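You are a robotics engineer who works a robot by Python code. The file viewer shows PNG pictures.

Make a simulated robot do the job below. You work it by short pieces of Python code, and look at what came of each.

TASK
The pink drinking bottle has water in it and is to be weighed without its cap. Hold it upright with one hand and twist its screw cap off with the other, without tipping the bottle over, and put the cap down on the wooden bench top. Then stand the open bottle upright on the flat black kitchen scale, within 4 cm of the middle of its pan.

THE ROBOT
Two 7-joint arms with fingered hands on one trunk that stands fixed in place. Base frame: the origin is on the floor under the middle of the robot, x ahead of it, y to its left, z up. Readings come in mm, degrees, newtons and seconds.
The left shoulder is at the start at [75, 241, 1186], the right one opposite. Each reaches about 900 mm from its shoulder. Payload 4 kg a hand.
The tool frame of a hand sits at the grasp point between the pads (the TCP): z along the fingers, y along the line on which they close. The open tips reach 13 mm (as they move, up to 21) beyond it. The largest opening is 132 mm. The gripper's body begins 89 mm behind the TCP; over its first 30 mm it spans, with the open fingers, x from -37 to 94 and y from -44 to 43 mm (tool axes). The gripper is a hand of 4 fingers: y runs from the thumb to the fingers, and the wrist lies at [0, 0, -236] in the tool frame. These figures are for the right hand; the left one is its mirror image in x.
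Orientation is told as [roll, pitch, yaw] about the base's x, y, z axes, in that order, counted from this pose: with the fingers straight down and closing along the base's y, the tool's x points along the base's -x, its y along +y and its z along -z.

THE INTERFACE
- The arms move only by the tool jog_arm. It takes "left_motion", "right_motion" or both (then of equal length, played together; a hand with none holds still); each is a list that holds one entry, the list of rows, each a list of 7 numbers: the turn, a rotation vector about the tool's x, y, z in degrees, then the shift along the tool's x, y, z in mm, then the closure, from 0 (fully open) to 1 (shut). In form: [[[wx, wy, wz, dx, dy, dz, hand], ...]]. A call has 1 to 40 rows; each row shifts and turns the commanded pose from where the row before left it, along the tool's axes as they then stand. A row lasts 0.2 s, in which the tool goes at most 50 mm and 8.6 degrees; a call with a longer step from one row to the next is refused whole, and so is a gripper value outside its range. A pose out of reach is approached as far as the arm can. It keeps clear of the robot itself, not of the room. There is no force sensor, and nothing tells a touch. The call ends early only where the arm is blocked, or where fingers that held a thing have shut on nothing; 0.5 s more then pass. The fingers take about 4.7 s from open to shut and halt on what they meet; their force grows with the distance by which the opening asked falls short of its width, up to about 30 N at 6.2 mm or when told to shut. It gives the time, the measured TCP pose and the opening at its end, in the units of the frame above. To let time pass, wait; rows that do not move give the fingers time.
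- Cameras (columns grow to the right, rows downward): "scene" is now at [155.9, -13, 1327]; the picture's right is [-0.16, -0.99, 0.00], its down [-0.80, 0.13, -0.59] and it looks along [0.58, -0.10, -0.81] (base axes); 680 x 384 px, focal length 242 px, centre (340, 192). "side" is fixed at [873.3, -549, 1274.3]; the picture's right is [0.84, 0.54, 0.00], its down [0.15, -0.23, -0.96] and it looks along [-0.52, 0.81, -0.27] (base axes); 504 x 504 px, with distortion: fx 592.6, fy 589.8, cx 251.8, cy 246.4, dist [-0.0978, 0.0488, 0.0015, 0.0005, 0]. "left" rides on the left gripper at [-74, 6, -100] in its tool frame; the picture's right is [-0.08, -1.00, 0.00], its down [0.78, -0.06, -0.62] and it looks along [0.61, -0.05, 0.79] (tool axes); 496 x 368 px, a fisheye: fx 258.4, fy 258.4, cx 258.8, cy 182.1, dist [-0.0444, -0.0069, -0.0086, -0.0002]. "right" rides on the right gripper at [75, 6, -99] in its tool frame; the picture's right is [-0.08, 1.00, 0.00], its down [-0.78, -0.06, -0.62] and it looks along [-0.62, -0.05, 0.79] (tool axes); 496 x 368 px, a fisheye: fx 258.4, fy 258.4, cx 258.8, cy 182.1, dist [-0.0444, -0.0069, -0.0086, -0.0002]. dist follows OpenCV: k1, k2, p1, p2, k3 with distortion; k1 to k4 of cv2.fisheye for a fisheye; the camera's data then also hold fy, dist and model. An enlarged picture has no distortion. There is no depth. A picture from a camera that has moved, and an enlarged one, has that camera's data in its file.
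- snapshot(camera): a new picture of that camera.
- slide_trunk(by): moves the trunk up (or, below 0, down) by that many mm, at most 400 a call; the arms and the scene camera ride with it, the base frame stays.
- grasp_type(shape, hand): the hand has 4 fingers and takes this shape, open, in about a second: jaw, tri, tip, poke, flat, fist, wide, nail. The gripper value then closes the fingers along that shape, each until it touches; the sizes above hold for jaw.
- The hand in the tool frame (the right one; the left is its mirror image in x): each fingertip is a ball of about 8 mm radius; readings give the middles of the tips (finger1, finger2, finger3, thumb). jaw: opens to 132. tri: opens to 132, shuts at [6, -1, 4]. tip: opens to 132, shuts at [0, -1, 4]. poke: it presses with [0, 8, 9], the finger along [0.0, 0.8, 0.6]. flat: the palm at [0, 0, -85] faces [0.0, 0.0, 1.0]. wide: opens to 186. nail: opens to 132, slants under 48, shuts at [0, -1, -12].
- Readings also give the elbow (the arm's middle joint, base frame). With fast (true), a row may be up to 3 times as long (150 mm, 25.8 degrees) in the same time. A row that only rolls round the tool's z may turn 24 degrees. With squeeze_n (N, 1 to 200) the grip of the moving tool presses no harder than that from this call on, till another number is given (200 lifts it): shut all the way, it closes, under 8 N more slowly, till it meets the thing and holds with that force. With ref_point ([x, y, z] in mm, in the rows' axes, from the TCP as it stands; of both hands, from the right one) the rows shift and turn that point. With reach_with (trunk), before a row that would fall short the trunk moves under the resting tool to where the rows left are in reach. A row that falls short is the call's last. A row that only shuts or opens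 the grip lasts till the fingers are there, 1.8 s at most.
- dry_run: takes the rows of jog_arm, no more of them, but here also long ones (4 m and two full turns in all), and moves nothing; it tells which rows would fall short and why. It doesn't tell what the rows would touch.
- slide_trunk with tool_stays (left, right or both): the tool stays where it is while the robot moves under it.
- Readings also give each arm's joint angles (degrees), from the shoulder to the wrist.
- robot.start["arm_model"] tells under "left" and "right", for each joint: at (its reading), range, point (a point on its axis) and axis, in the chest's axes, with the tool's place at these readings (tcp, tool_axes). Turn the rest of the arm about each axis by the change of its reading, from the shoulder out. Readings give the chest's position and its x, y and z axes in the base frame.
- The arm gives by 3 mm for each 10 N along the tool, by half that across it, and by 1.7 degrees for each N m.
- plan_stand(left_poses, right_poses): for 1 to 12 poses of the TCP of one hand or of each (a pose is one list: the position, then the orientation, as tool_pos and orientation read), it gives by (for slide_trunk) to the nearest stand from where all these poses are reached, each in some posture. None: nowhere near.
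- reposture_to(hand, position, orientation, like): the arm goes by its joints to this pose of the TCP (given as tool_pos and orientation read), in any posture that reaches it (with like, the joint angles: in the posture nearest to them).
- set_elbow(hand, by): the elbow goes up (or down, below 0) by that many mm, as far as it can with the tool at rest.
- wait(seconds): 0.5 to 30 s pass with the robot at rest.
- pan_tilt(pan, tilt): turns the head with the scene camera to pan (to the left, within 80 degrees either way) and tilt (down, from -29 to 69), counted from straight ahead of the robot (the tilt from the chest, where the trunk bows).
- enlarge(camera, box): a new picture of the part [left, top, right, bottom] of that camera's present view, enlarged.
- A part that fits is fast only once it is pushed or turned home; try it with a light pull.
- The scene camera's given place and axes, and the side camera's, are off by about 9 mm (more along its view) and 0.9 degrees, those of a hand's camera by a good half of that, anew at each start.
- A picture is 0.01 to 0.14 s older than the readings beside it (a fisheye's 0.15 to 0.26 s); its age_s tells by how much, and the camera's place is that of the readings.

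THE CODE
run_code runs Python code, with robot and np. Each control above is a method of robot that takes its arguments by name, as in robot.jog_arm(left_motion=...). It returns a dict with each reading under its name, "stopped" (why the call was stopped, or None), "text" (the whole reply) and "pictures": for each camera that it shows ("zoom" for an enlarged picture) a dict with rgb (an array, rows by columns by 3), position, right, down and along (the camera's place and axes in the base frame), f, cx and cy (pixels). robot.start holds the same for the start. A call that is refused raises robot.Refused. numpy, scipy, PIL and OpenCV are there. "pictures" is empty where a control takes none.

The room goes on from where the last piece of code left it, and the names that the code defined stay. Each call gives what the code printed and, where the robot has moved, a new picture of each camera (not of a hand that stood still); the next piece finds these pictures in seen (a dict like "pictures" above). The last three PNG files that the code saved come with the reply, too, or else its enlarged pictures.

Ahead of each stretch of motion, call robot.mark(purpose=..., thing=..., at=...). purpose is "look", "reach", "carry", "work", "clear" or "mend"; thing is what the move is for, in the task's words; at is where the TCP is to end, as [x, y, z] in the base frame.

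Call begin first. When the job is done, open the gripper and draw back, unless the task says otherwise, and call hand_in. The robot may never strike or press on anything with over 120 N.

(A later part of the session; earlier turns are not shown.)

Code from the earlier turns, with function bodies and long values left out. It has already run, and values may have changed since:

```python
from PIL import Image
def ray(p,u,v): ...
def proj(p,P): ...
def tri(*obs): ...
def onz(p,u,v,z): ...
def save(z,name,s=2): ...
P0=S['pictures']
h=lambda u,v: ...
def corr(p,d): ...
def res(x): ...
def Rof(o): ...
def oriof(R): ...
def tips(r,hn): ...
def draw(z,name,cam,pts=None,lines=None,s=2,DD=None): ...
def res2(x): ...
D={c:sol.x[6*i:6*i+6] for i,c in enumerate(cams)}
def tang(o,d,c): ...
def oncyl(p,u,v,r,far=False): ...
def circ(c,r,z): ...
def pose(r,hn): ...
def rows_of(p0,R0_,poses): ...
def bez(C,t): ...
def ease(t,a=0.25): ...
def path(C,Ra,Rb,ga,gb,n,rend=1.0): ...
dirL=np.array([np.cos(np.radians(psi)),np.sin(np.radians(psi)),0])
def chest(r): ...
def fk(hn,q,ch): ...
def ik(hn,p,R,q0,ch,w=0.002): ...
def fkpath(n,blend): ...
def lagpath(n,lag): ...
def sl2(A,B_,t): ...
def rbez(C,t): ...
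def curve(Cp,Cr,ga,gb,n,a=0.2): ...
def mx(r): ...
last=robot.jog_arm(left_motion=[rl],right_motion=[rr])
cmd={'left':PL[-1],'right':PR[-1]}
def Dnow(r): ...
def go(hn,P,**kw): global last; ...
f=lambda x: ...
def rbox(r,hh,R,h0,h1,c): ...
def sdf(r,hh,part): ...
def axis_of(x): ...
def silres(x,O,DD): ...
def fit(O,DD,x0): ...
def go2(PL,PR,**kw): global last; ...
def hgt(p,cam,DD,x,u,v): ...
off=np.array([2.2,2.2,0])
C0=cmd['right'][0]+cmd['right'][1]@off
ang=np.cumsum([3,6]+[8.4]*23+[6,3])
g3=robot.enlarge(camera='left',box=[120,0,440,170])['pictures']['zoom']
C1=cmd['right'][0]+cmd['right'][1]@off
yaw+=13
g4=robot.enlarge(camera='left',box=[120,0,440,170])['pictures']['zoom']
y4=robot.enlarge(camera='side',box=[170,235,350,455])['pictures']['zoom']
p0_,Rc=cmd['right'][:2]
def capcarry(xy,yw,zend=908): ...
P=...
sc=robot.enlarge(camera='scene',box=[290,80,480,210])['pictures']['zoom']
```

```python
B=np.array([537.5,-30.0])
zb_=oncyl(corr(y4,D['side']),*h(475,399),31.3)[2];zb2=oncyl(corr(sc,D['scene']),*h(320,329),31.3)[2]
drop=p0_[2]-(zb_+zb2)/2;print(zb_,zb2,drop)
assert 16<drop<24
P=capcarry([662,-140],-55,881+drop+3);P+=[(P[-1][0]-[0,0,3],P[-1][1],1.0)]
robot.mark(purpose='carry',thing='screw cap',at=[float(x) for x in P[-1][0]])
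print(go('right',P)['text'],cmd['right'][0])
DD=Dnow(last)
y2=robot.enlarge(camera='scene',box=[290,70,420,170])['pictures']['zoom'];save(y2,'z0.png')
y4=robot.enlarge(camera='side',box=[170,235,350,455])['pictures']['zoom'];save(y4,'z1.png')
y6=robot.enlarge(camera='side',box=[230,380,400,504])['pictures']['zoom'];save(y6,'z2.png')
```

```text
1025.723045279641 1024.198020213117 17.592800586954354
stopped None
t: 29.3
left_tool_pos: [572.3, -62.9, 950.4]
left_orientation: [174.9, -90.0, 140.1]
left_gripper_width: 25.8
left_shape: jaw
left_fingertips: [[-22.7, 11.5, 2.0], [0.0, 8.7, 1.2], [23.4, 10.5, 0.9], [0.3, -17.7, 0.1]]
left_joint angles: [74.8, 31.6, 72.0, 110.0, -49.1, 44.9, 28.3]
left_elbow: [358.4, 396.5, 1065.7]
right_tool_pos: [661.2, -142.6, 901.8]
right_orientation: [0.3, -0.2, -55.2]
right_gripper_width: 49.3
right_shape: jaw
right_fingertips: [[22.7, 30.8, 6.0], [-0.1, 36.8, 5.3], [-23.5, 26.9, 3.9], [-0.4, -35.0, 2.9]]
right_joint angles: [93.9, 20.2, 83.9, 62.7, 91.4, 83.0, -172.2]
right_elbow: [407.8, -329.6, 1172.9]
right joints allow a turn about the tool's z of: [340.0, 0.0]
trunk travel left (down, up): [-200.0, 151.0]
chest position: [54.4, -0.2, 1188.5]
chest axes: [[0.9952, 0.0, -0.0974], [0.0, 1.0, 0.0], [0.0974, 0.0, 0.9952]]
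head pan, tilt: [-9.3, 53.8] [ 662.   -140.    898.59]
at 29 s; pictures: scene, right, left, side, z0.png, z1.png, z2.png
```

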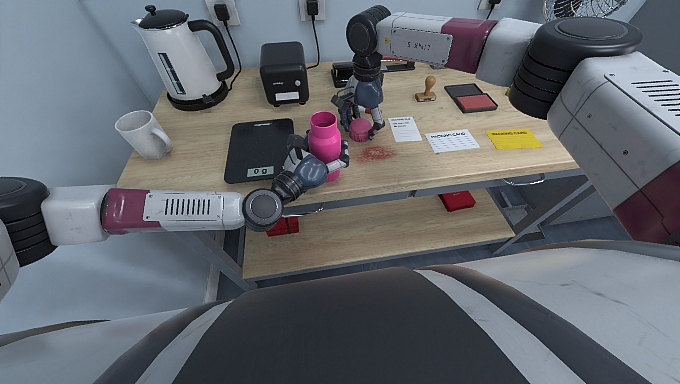

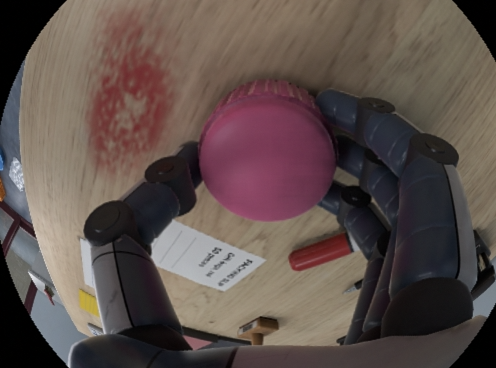

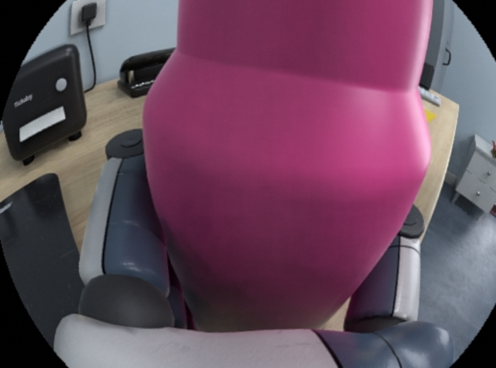

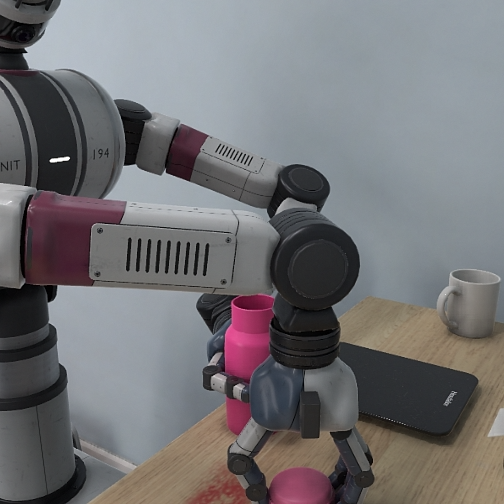

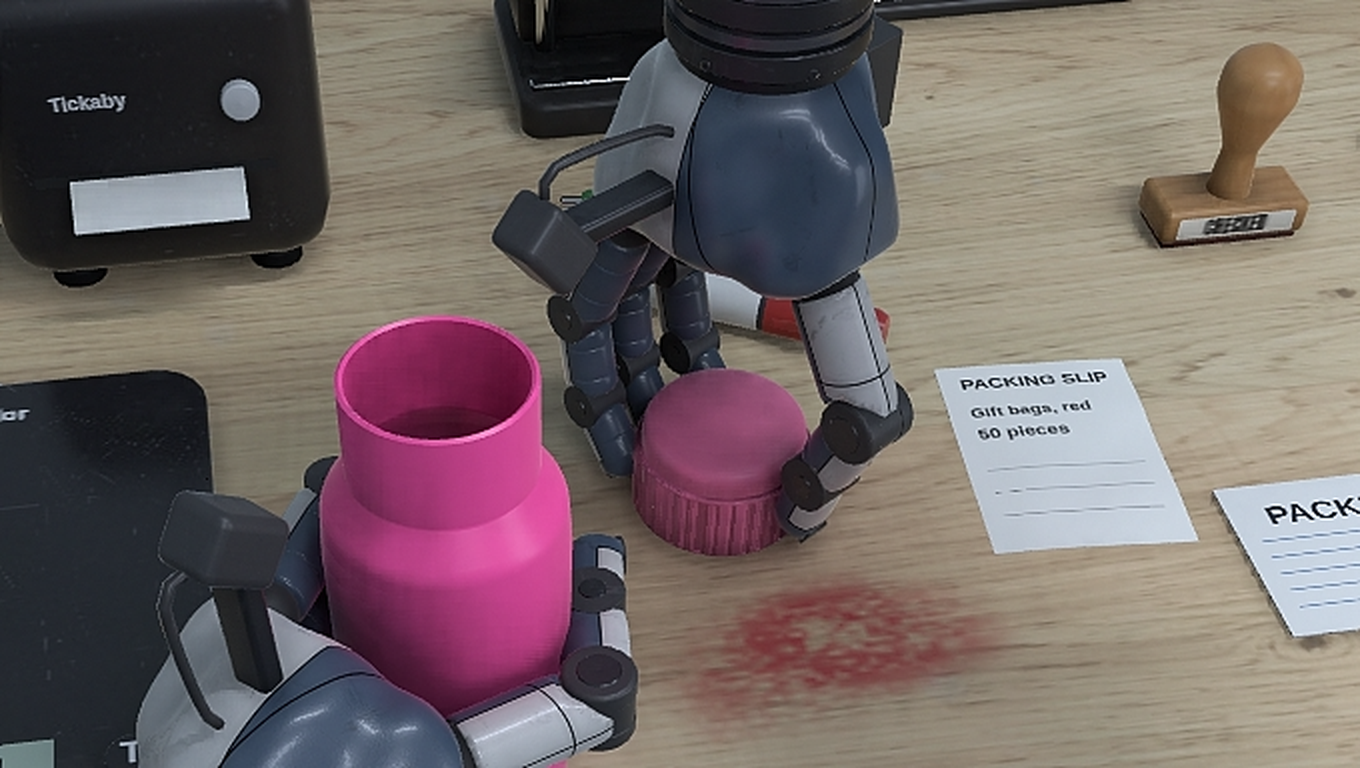

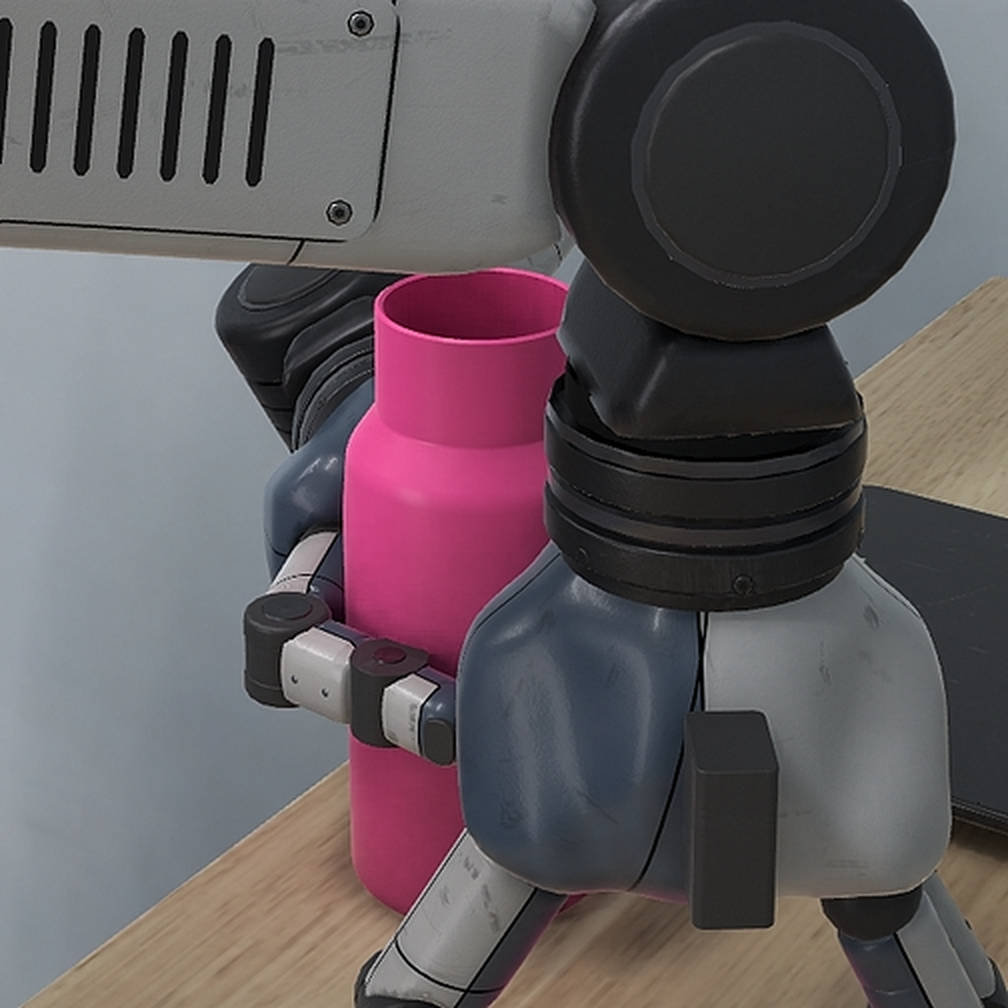

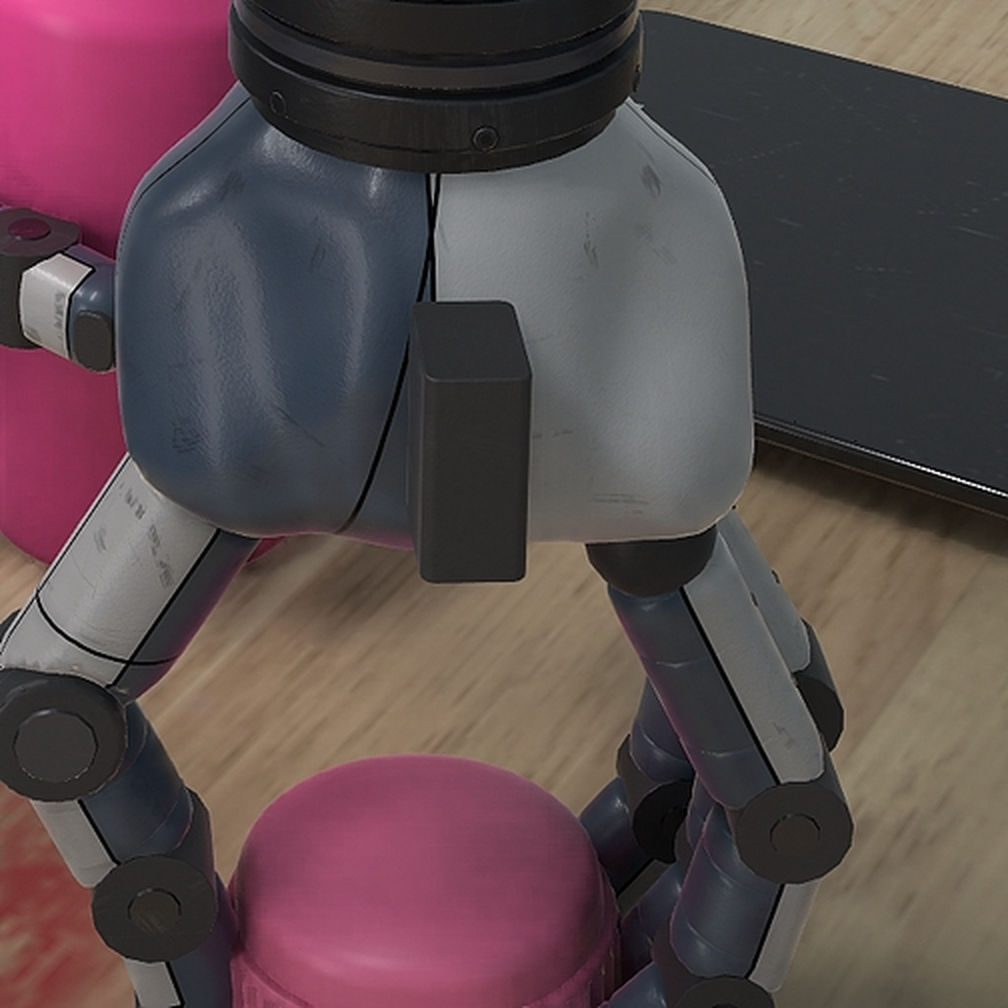

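```python
p0_,Rc=cmd['right'][:2]
e=np.array([575,-250,1080.])
P=[(p0_,Rc,0.33)]+curve([p0_,p0_+[0,0,90],p0_+[0,-10,150],e],[Rc,Rc,Rof([0,0,-72])],0.33,0.1,12)
txt=robot.dry_run(right_motion=[rows_of(p0_,Rc,P)])['text'];print(txt)
assert txt.startswith('every')
robot.mark(purpose='clear',thing='screw cap',at=[float(x) for x in e])
print(go('right',P)['text'])
DD=Dnow(last)
y2=robot.enlarge(camera='scene',box=[250,95,400,200])['pictures']['zoom'];save(y2,'z0.png')
y4=robot.enlarge(camera='side',box=[170,275,350,455])['pictures']['zoom'];save(y4,'z1.png')
y5=robot.snapshot(camera='left')['pictures']['left'];save(y5,'z2.png')
```

```text
every row is in reach
right fingertips at the last pose, as now bent (base frame): [[597.0, -218.0, 1074.0], [610.0, -238.0, 1075.0], [608.0, -263.0, 1076.0], [542.0, -261.0, 1077.0]]
stopped None
t: 33.5
left_tool_pos: [572.2, -62.8, 950.4]
left_orientation: [163.4, -90.0, 151.5]
left_gripper_width: 25.6
left_shape: jaw
left_fingertips: [[-22.7, 11.5, 2.0], [-0.6, 9.6, 0.5], [23.3, 8.7, 0.9], [0.3, -17.7, 0.1]]
left_joint angles: [74.9, 31.7, 72.0, 110.2, -48.9, 44.9, 28.2]
left_elbow: [360.5, 397.7, 1064.8]
right_tool_pos: [575.7, -249.3, 1080.1]
right_orientation: [0.1, 0.4, -71.8]
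right_gripper_width: 118.4
right_shape: jaw
right_fingertips: [[23.0, 67.0, 5.0], [0.5, 67.4, 6.2], [-23.5, 67.0, 5.4], [-0.2, -68.5, 3.9]]
right_joint angles: [109.1, 43.2, 91.9, 88.4, 99.9, 101.1, -151.8]
right_elbow: [339.2, -455.5, 1248.8]
right joints allow a turn about the tool's z of: [330.0, -20.0]
trunk travel left (down, up): [-200.0, 151.0]
chest position: [54.9, -0.1, 1187.7]
chest axes: [[0.9951, 0.0, -0.099], [0.0, 1.0, -0.0001], [0.099, 0.0001, 0.9951]]
head pan, tilt: [-9.3, 53.8]
at 33 s; pictures: scene, right, left, side, z0.png, z1.png, z2.png
```

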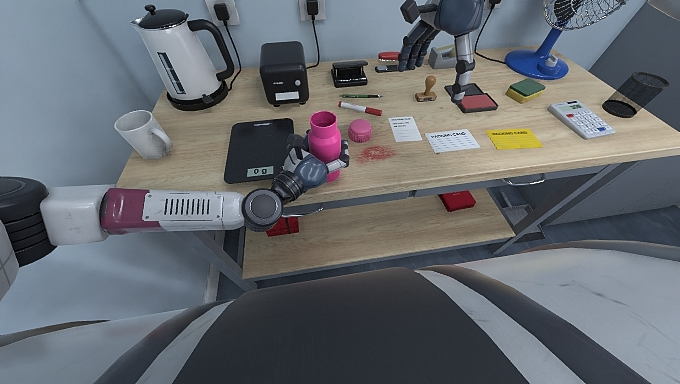

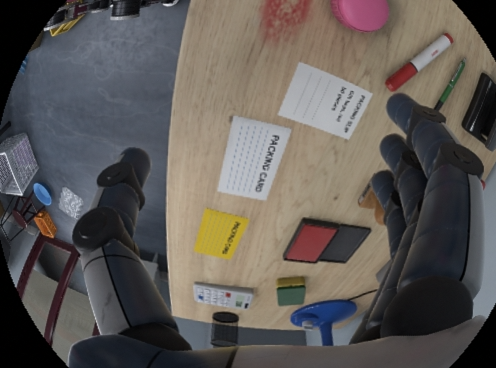

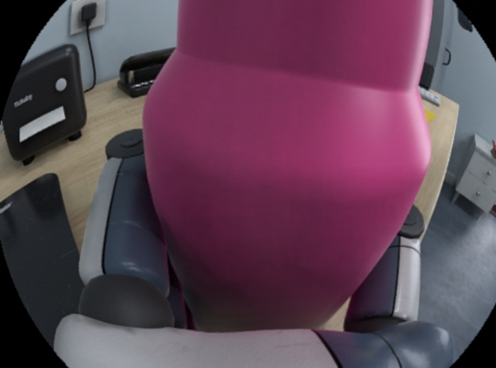

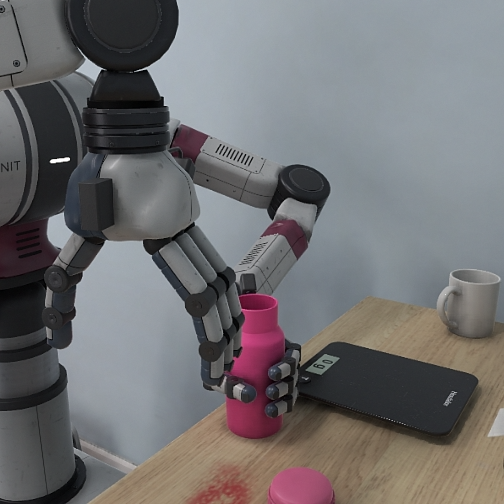

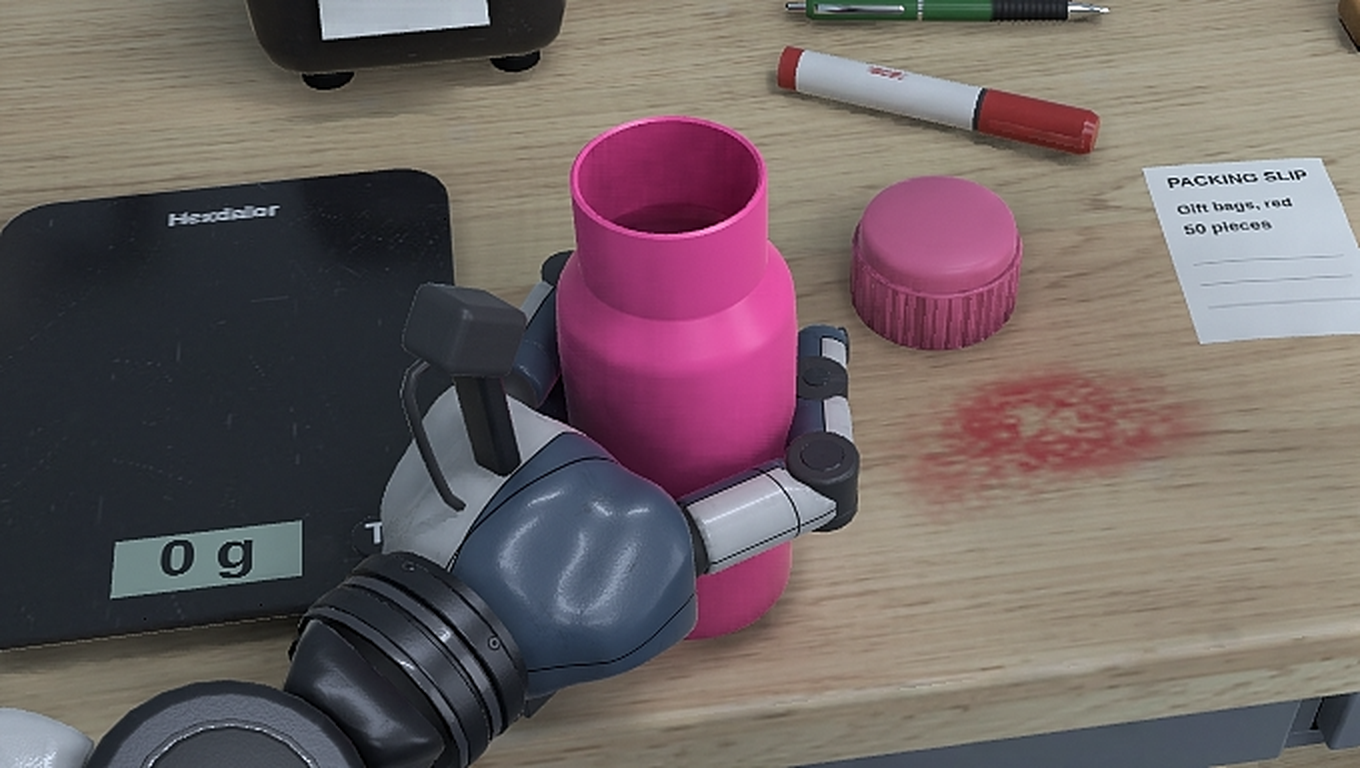

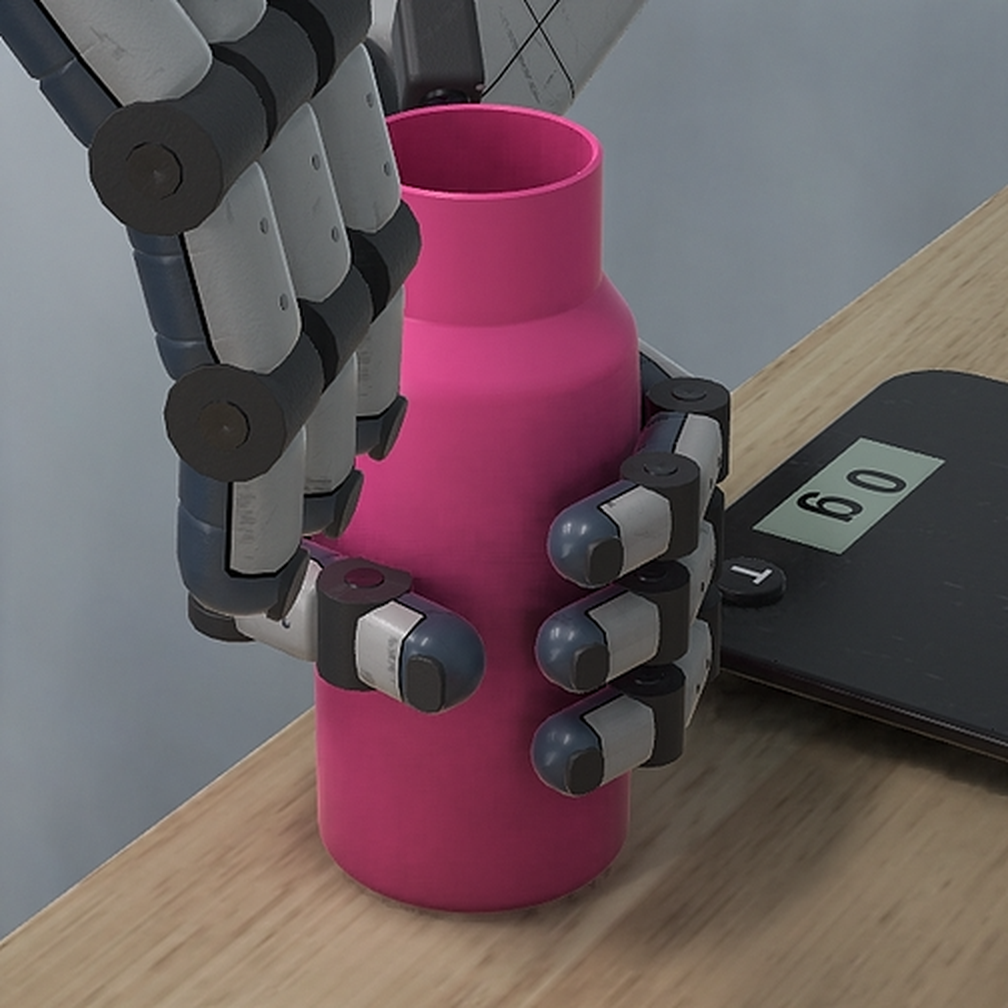

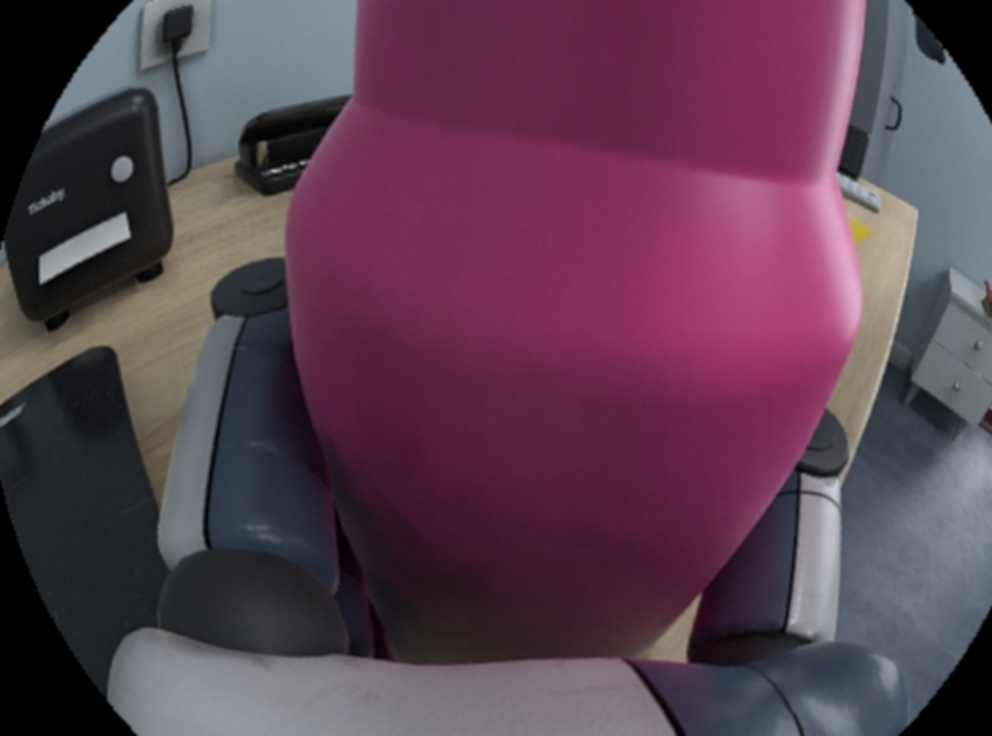

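```python
O=[('side',y4,'b',u,v) for u,v in[(315,700),(318,810),(640,380),(630,810),(475,912)]]
O+=[('scene',y2,'b',u,v) for u,v in[(557,330),(568,410),(797,320),(791,570),(716,637)]]
O+=[('left',y5,'b',u,v) for u,v in[(293,340),(327,470),(378,625),(830,400),(745,540),(670,630)]]
xb=fit(O,DD,[540,-30,885,0,0])
p_,R_=pose(last,'left');print('base in left tool',R_.T@(xb[:3]-p_),R_.T@axis_of(xb))
pc,Rc=cmd['left'][:2]
bt=Rc.T@(xb[:3]-pc);print(bt)
tgt=np.array([640,126,xb[2]+17.3])
Re=Rof([0,-90,-25])
b0=xb[:3]
Cp=[b0,b0+[0,0,45],b0+[5,5,65],tgt+[-5,-5,45],tgt+[0,0,30],tgt+[0,0,2]]
ts=np.linspace(0,1,300);ps=np.array([bez(Cp,t) for t in ts]);s=np.r_[0,np.cumsum(np.linalg.norm(np.diff(ps,axis=0),axis=1))]
n=26;PB=[]
for i in range(1,n+1):
    u=i/n;c=0.5-0.5*np.cos(np.pi*u);t=np.interp(c*s[-1],s,ts);b=bez(Cp,t)
    fr=np.linalg.norm((b-b0)[:2])/np.linalg.norm((tgt-b0)[:2]);R=sl2(Rc,Re,fr)
    PB.append((b-R@bt,R,1.0));print(b.round(),end=' ')
PB.append((tgt-Re@bt-[0,0,0.5],Re,1.0))
r=rows_of(pc,Rc,PB);print(mx(r),PB[-1][0])
print(robot.dry_run(left_motion=[rows_of(pc,Rc,PB+[(PB[-1][0]-150*Re[:,2]+[0,0,20],Re,0)])])['text'])
```

```text
base [538.01 -27.35 880.33] axis [-0.   -0.01  1.  ] tilt 0.6 cap grip [ 537.66  -28.85 1030.33] extra [] 
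res [-0.16 -0.37  0.85 -0.19 -0.08 -0.04 -0.26  1.01  0.59  0.01  0.57  0.24  0.42  0.36  0.59  0.05]
base in left tool [ 70.07   0.81 -49.24] [-1.   -0.01  0.01]
[ 67.67  -0.87 -48.16]
[538. -27. 881.] [538. -27. 884.] [538. -27. 888.] [538. -27. 894.] [539. -26. 901.] [541. -23. 909.] [545. -17. 916.] [550. -10. 922.] [556.  -1. 927.] [563.  10. 930.] [570.  21. 932.] [578.  32. 934.] [585.  44. 935.] [593.  55. 935.] [601.  67. 935.] [608.  78. 934.] [615.  89. 932.] [621.  99. 930.] [627. 107. 927.] [632. 115. 923.] [636. 121. 918.] [639. 124. 913.] [640. 126. 907.] [640. 126. 903.] [640. 126. 900.] [640. 126. 900.] (np.float64(1.5), np.float64(15.3)) [684.02 106.44 964.8 ]
every row is in reach
left fingertips at the last pose, as now bent (base frame): [[554.0, 179.0, 1008.0], [553.0, 177.0, 985.0], [552.0, 177.0, 962.0], [540.0, 152.0, 985.0]]
at 33 s; pictures: scene, side
```

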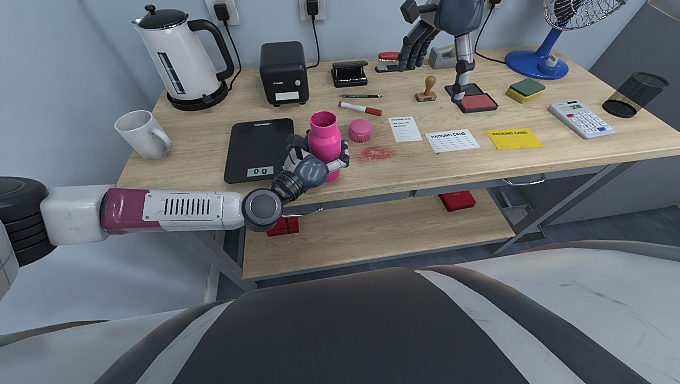

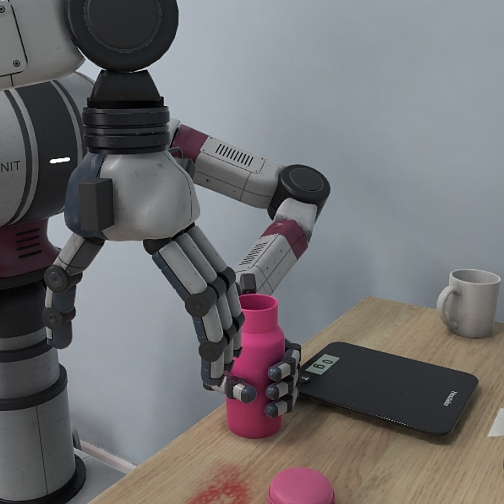

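```python
PB[-1]=(PB[-1][0]+[0,0,1.2],Re,1.0)
robot.mark(purpose='carry',thing='open bottle',at=[float(x) for x in PB[-1][0]])
print(go('left',PB)['text'],cmd['left'][0])
DD=Dnow(last)
y2=robot.enlarge(camera='scene',box=[170,85,330,195])['pictures']['zoom'];save(y2,'z0.png')
y4=robot.enlarge(camera='side',box=[280,240,490,450])['pictures']['zoom'];save(y4,'z1.png')
```

```text
stopped None
t: 39.1
left_tool_pos: [685.7, 106.2, 968.0]
left_orientation: [-152.4, -89.9, 127.5]
left_gripper_width: 25.5
left_shape: jaw
left_fingertips: [[-22.7, 11.5, 2.0], [-0.6, 9.6, 0.5], [23.1, 9.7, 0.4], [0.3, -17.7, 0.1]]
left_joint angles: [78.4, 43.8, 74.4, 104.5, -43.9, 46.5, 32.3]
left_elbow: [332.0, 456.9, 1097.3]
right_tool_pos: [576.1, -249.0, 1080.0]
right_orientation: [0.0, 0.3, -71.8]
right_gripper_width: 118.4
right_shape: jaw
right_fingertips: [[23.0, 67.0, 5.0], [-0.2, 68.9, 6.1], [-23.5, 67.0, 5.4], [-0.2, -68.5, 3.9]]
right_joint angles: [109.0, 43.1, 91.8, 88.2, 99.9, 101.0, -151.9]
right_elbow: [339.2, -455.5, 1248.8]
left joints allow a turn about the tool's z of: [270.0, -220.0]
trunk travel left (down, up): [-200.0, 151.0]
chest position: [54.8, -0.2, 1188.3]
chest axes: [[0.9952, 0.0, -0.0981], [0.0, 1.0, 0.0], [0.0981, 0.0, 0.9952]]
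head pan, tilt: [-9.3, 53.8] [684.02 106.44 966.  ]
at 39 s; pictures: scene, left, side, z0.png, z1.png
```

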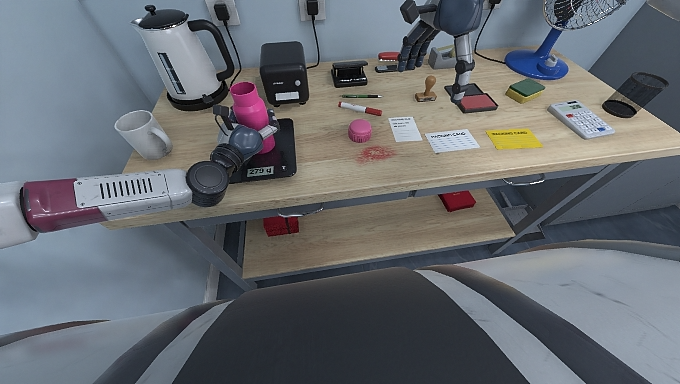

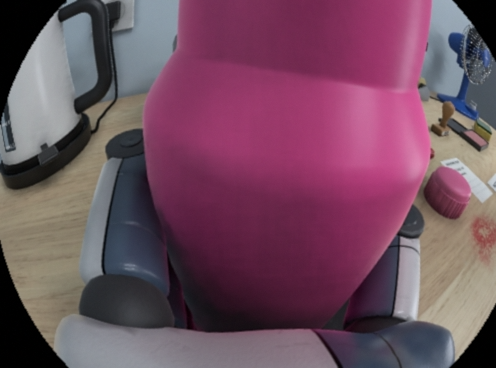

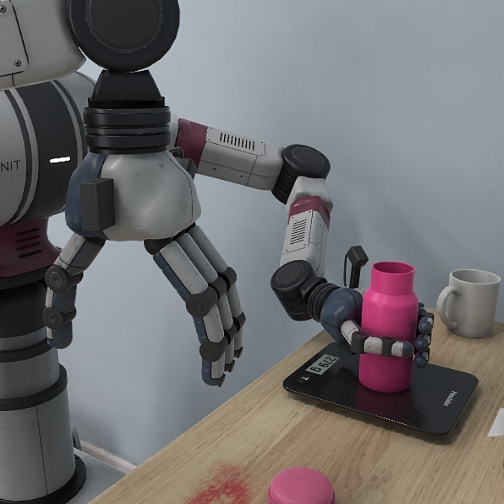

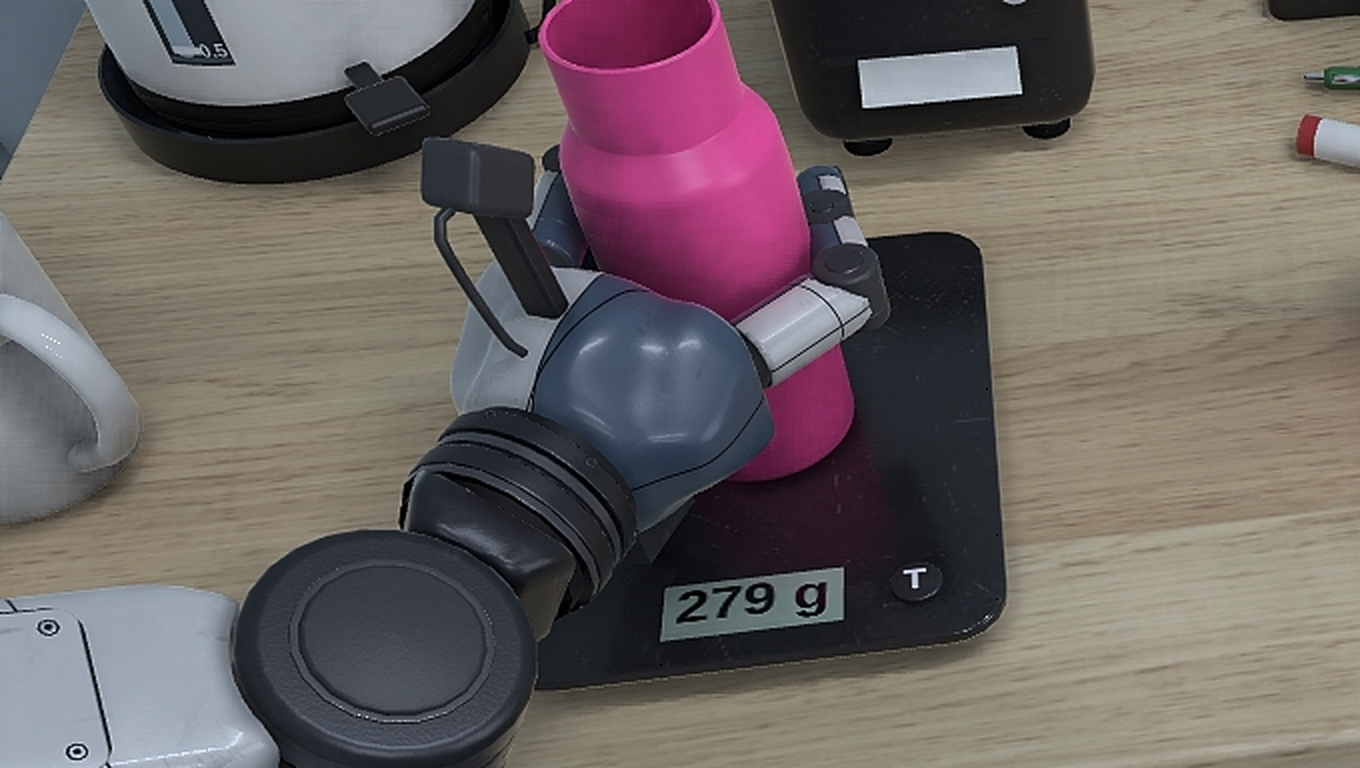

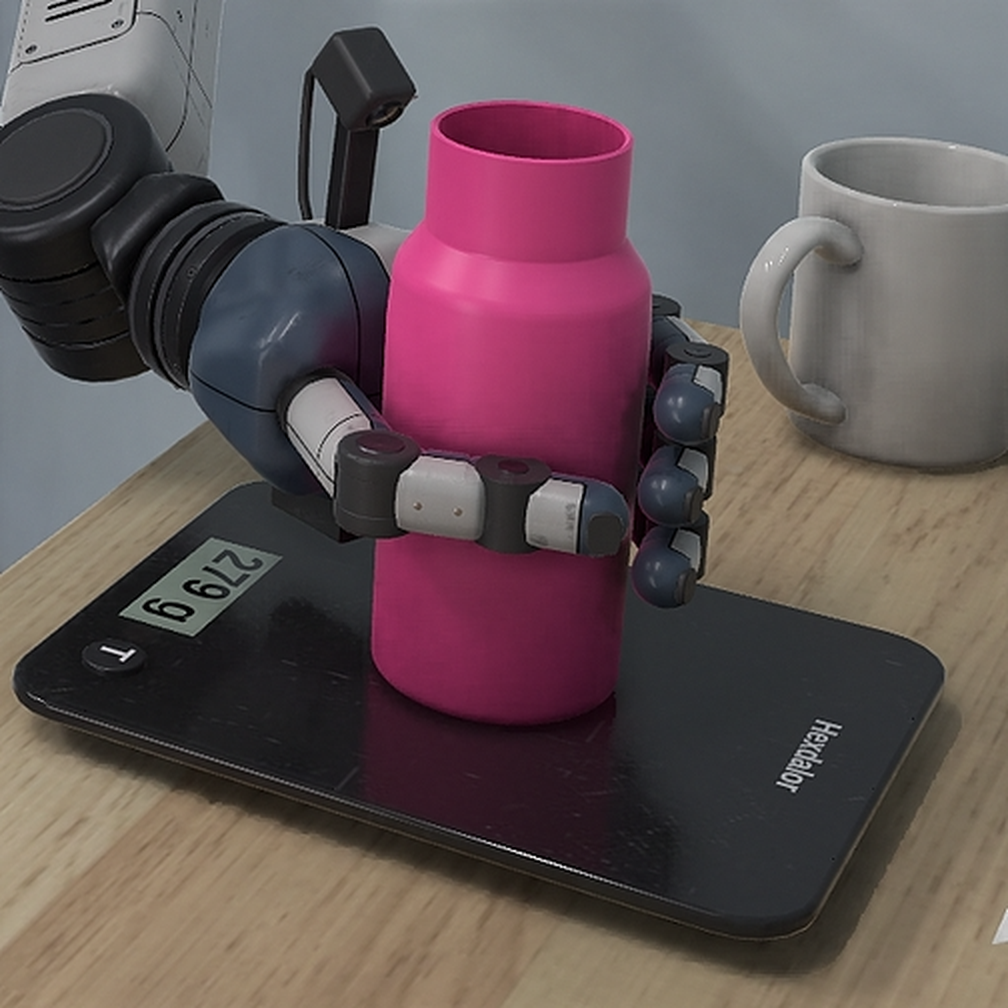

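```python
pc,Rc=cmd['left'][:2];zz=Rc[:,2]
e=pc-175*zz+[0,0,45]
P=curve([pc,pc-90*zz,pc-140*zz+[0,0,5],e],[Rc,Rc],0,0,11,0.3)
txt=robot.dry_run(left_motion=[rows_of(pc,Rc,P)])['text'];print(txt);assert txt.startswith('every')
robot.mark(purpose='clear',thing='open bottle',at=[float(x) for x in e])
go('left',[(pc,Rc,0.42),(pc,Rc,0.0)]);print(last['left_gripper_width'],last['left_fingertips'])
if last['left_gripper_width']>105:
    print(go('left',P)['text'])
DD=Dnow(last)
y2=robot.enlarge(camera='scene',box=[170,70,390,195])['pictures']['zoom'];save(y2,'z0.png')
y4=robot.enlarge(camera='side',box=[280,240,490,450])['pictures']['zoom'];save(y4,'z1.png')
```

```text
every row is in reach
left fingertips at the last pose, as now bent (base frame): [[532.0, 189.0, 1034.0], [530.0, 188.0, 1011.0], [530.0, 188.0, 988.0], [517.0, 163.0, 1011.0]]
stopped None
131.4 [[-23.2, 73.6, 5.2], [-0.1, 73.2, 5.4], [23.2, 74.0, 5.3], [0.3, -75.9, 3.7]]
stopped stopped in row 11 (left hand): the arm was blocked; the commanded pose is now the measured one
t: 43.8
left_tool_pos: [537.5, 171.9, 997.2]
left_orientation: [14.4, -90.0, -39.1]
left_gripper_width: 132.0
left_shape: jaw
left_fingertips: [[-23.1, 75.0, 5.4], [-0.1, 73.2, 5.4], [23.2, 74.0, 5.3], [-0.1, -75.9, 4.0]]
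left_joint angles: [76.7, 67.0, 69.4, 134.4, -49.9, 53.1, 25.8]
left_elbow: [221.4, 544.5, 1126.5]
right_tool_pos: [575.4, -250.7, 1079.1]
right_orientation: [-0.1, 0.4, -71.8]
right_gripper_width: 118.4
right_shape: jaw
right_fingertips: [[23.0, 67.0, 5.0], [-0.2, 68.9, 6.1], [-23.5, 67.0, 5.4], [-0.2, -68.5, 3.9]]
right_joint angles: [109.1, 43.1, 91.8, 88.2, 99.9, 101.1, -151.9]
right_elbow: [338.1, -453.8, 1248.5]
left joints allow a turn about the tool's z of: [270.0, -180.0]
trunk travel left (down, up): [-199.0, 152.0]
chest position: [56.9, -0.8, 1187.6]
chest axes: [[0.9951, 0.0001, -0.0988], [0.0, 1.0, 0.0006], [0.0988, -0.0005, 0.9951]]
head pan, tilt: [-9.3, 53.8]
stopped in row 11 (left hand): the arm was blocked; the commanded pose is now the measured one
at 44 s; pictures: scene, left, side, z0.png, z1.png
```

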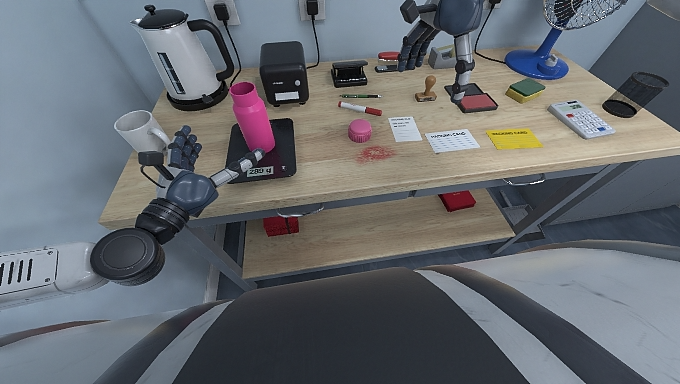

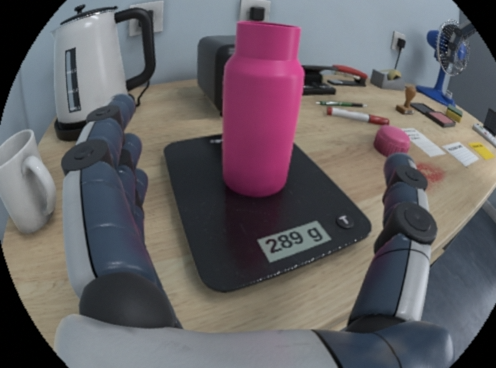

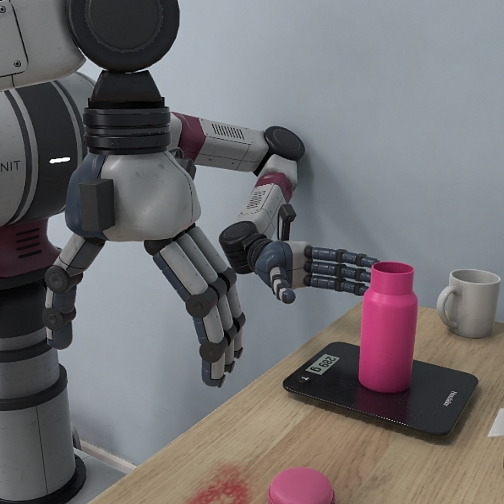

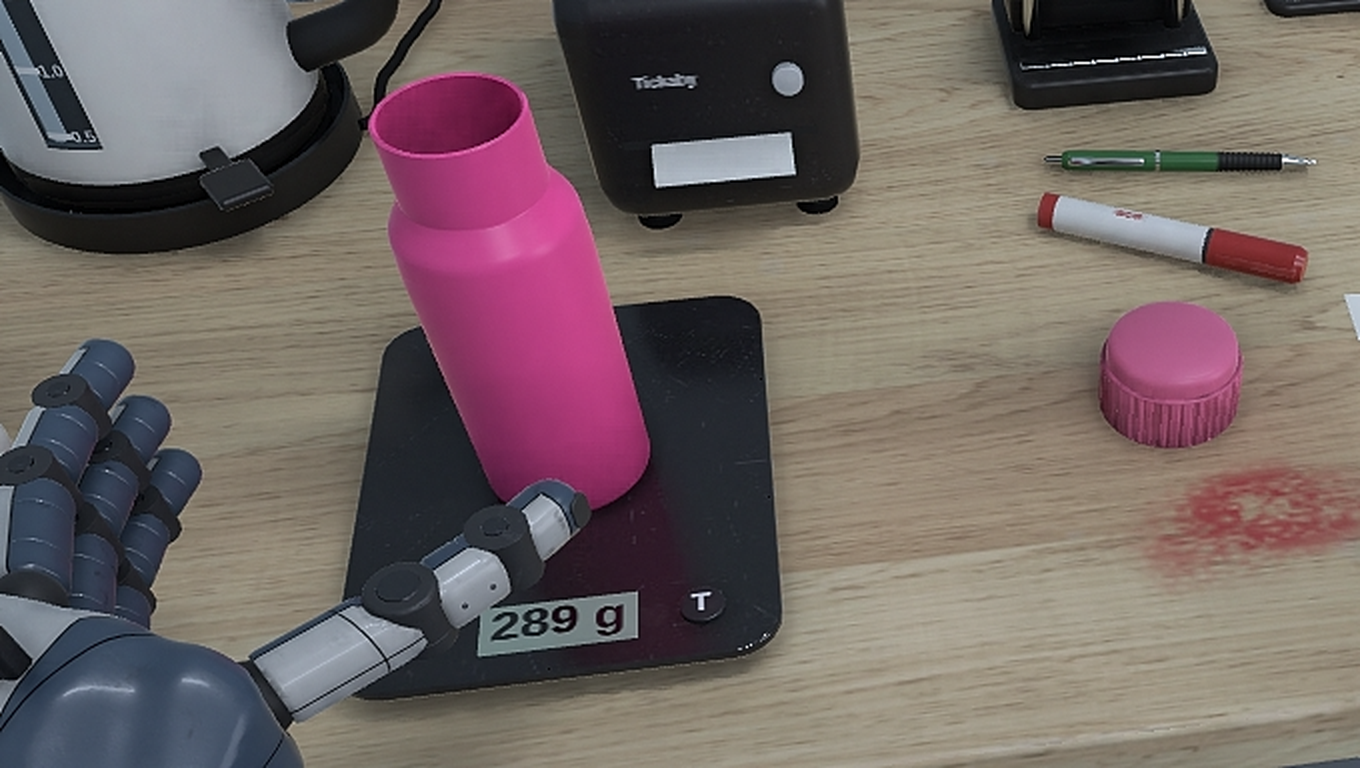

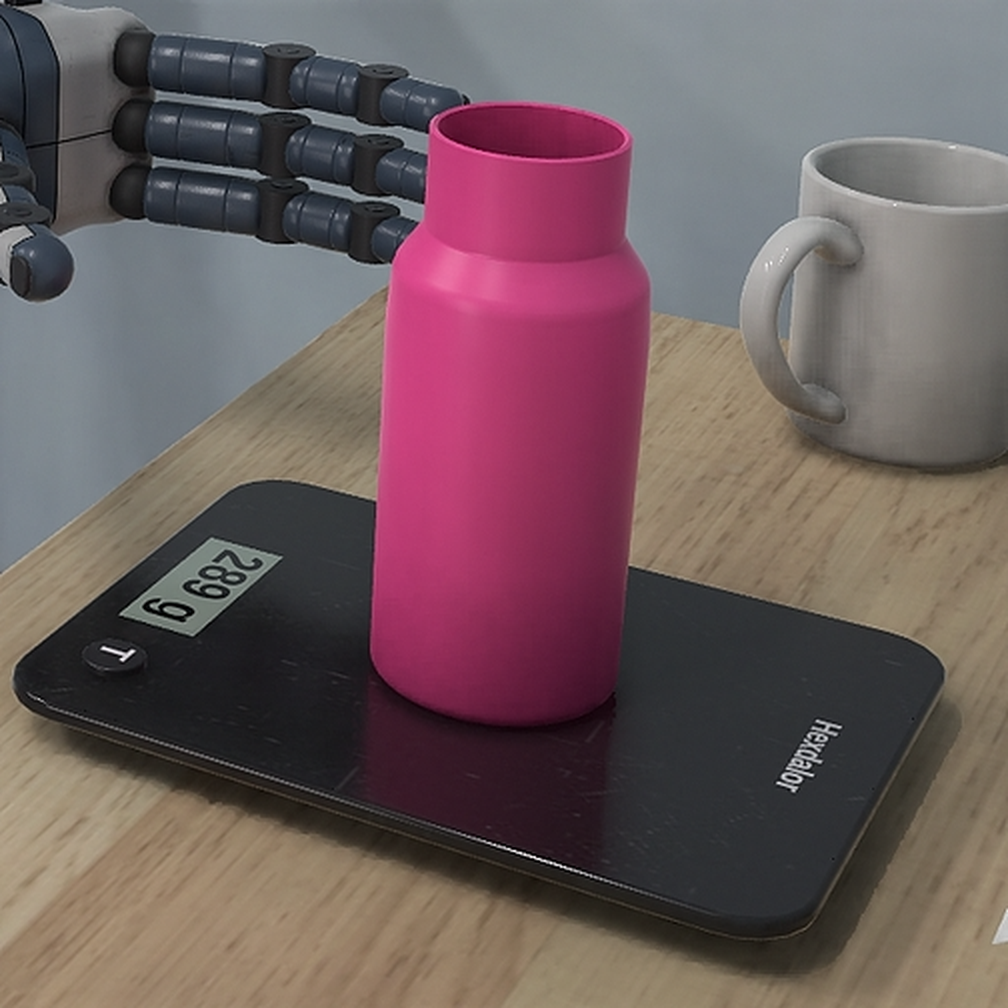

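```python
ql=corr(P0['left'],D['left'])
for u,v in[(191,90),(194,170),(205,250),(215,310)]:print(onz(ql,u,v,80),onz(ql,u+7,v,0))
qs=corr(P0['side'],D['side'])
for u,v in[(80,462),(115,480)]:print(onz(qs,u,v,0))
print(fk('left',last['left_joint angles'],chest(last))[2])
y6=robot.enlarge(camera='side',box=[210,90,350,230])['pictures']['zoom'];save(y6,'z0.png')
O=[('side',y4,'b',u,v) for u,v in[(386,320),(371,630),(649,330),(622,650),(490,723)]]
O+=[('scene',y2,'b',u,v) for u,v in[(400,272),(470,445),(590,230),(640,410),(620,493)]]
xb=fit(O,DD,[640,126,899,0,0])
```

```text
[173.67 596.9   80.  ] [147.83 579.34   0.  ]
[-310.21  605.02   80.  ] [-365.62  580.97    0.  ]
[-1074.85   590.97    80.  ] [-1175.84   550.93     0.  ]
[-2293.23   586.46    80.  ] [-2463.52   517.48     0.  ]
[-585.87  602.44    0.  ]
[-413.01  601.      0.  ]
[[  76.8   169.4  1185.73]
 [  76.8   240.4  1185.77]
 [ 114.86  335.24 1172.74]
 [ 224.89  545.22 1123.72]
 [ 272.38  465.71 1072.45]
 [ 324.47  270.75  997.16]
 [ 374.37  247.69  997.21]]
base [641.3  125.73 898.89] axis [-0.   -0.01  1.  ] tilt 0.6 cap grip [ 641.19  124.18 1048.88] extra [] 
res [ 0.34  0.06  0.3  -0.09  0.33  0.34  0.38  0.28  0.37 -0.41]
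at 44 s; pictures: z0.png
```

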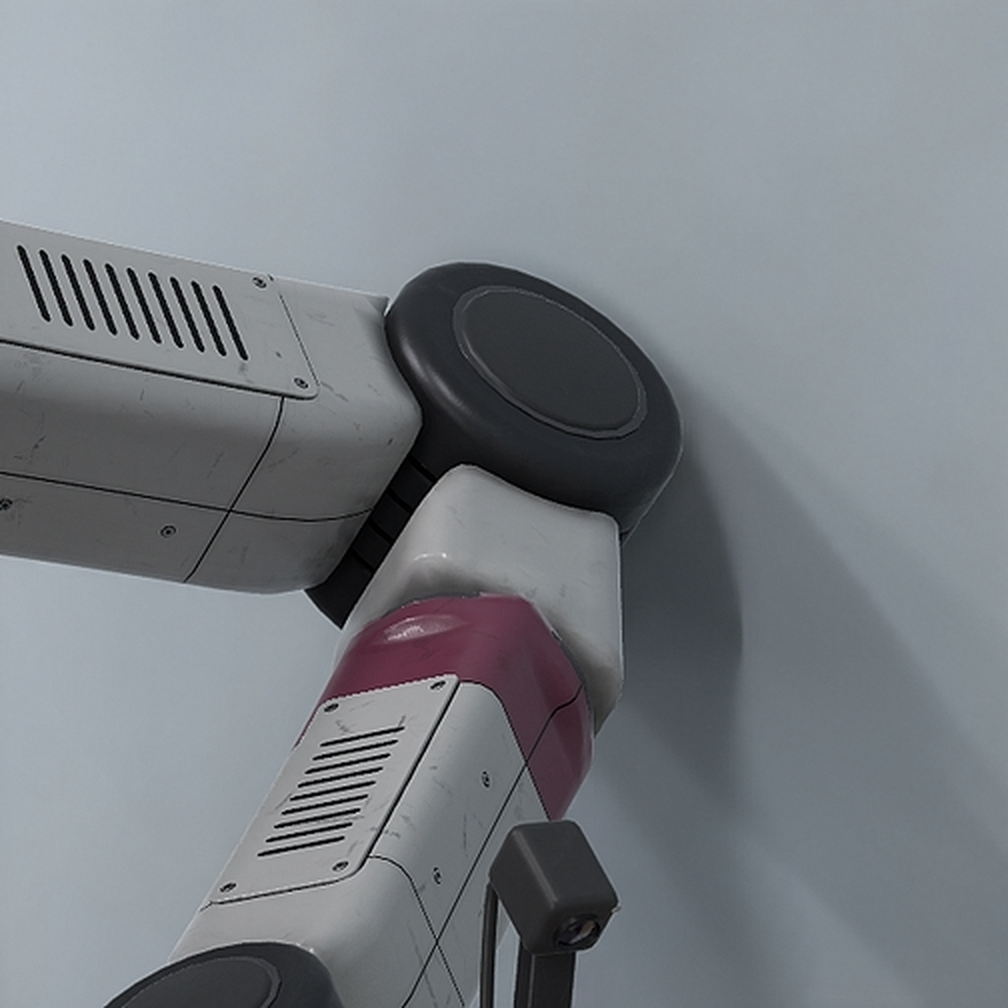

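```python
robot.mark(purpose='mend',thing='left elbow off the wall',at=[float(x) for x in last['left_tool_pos']])
last=robot.set_elbow(hand='left',by=90);print(last['text'])
y6=robot.enlarge(camera='side',box=[200,50,370,220])['pictures']['zoom'];save(y6,'z0.png')
s1=robot.snapshot(camera='scene')['pictures']['scene']
Image.fromarray(np.vstack([P0['scene']['rgb'][:260],s1['rgb'][:260]])).resize((1360,1040),Image.LANCZOS).save('z1.png')
```

```text
t: 44.6
left_tool_pos: [538.3, 171.0, 995.9]
left_orientation: [22.2, -89.8, -46.9]
left_gripper_width: 132.0
left_shape: jaw
left_fingertips: [[-23.1, 75.0, 5.4], [-0.1, 73.2, 5.4], [23.2, 74.0, 5.3], [-0.1, -75.9, 4.0]]
left_joint angles: [77.1, 67.0, 68.7, 134.3, -50.2, 53.2, 26.3]
left_elbow: [225.9, 547.8, 1124.6]
left hand out of reach, approached as far as the arm can: row 1
right_tool_pos: [575.4, -250.9, 1079.0]
right_orientation: [-0.1, 0.4, -71.8]
right_gripper_width: 118.4
right_shape: jaw
right_fingertips: [[23.0, 67.0, 5.0], [-0.2, 68.9, 6.1], [-23.5, 67.0, 5.4], [-0.2, -68.5, 3.9]]
right_joint angles: [109.1, 43.1, 91.8, 88.2, 99.9, 101.1, -151.9]
right_elbow: [340.9, -455.1, 1246.8]
trunk travel left (down, up): [-199.0, 152.0]
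chest position: [57.0, -0.8, 1187.5]
chest axes: [[0.9951, 0.0, -0.099], [0.0, 1.0, 0.0006], [0.099, -0.0006, 0.9951]]
head pan, tilt: [-9.3, 53.8]
stopped (left hand): the arm was blocked; the commanded pose is now the measured one
at 45 s; pictures: scene, left, side, z0.png, z1.png
```

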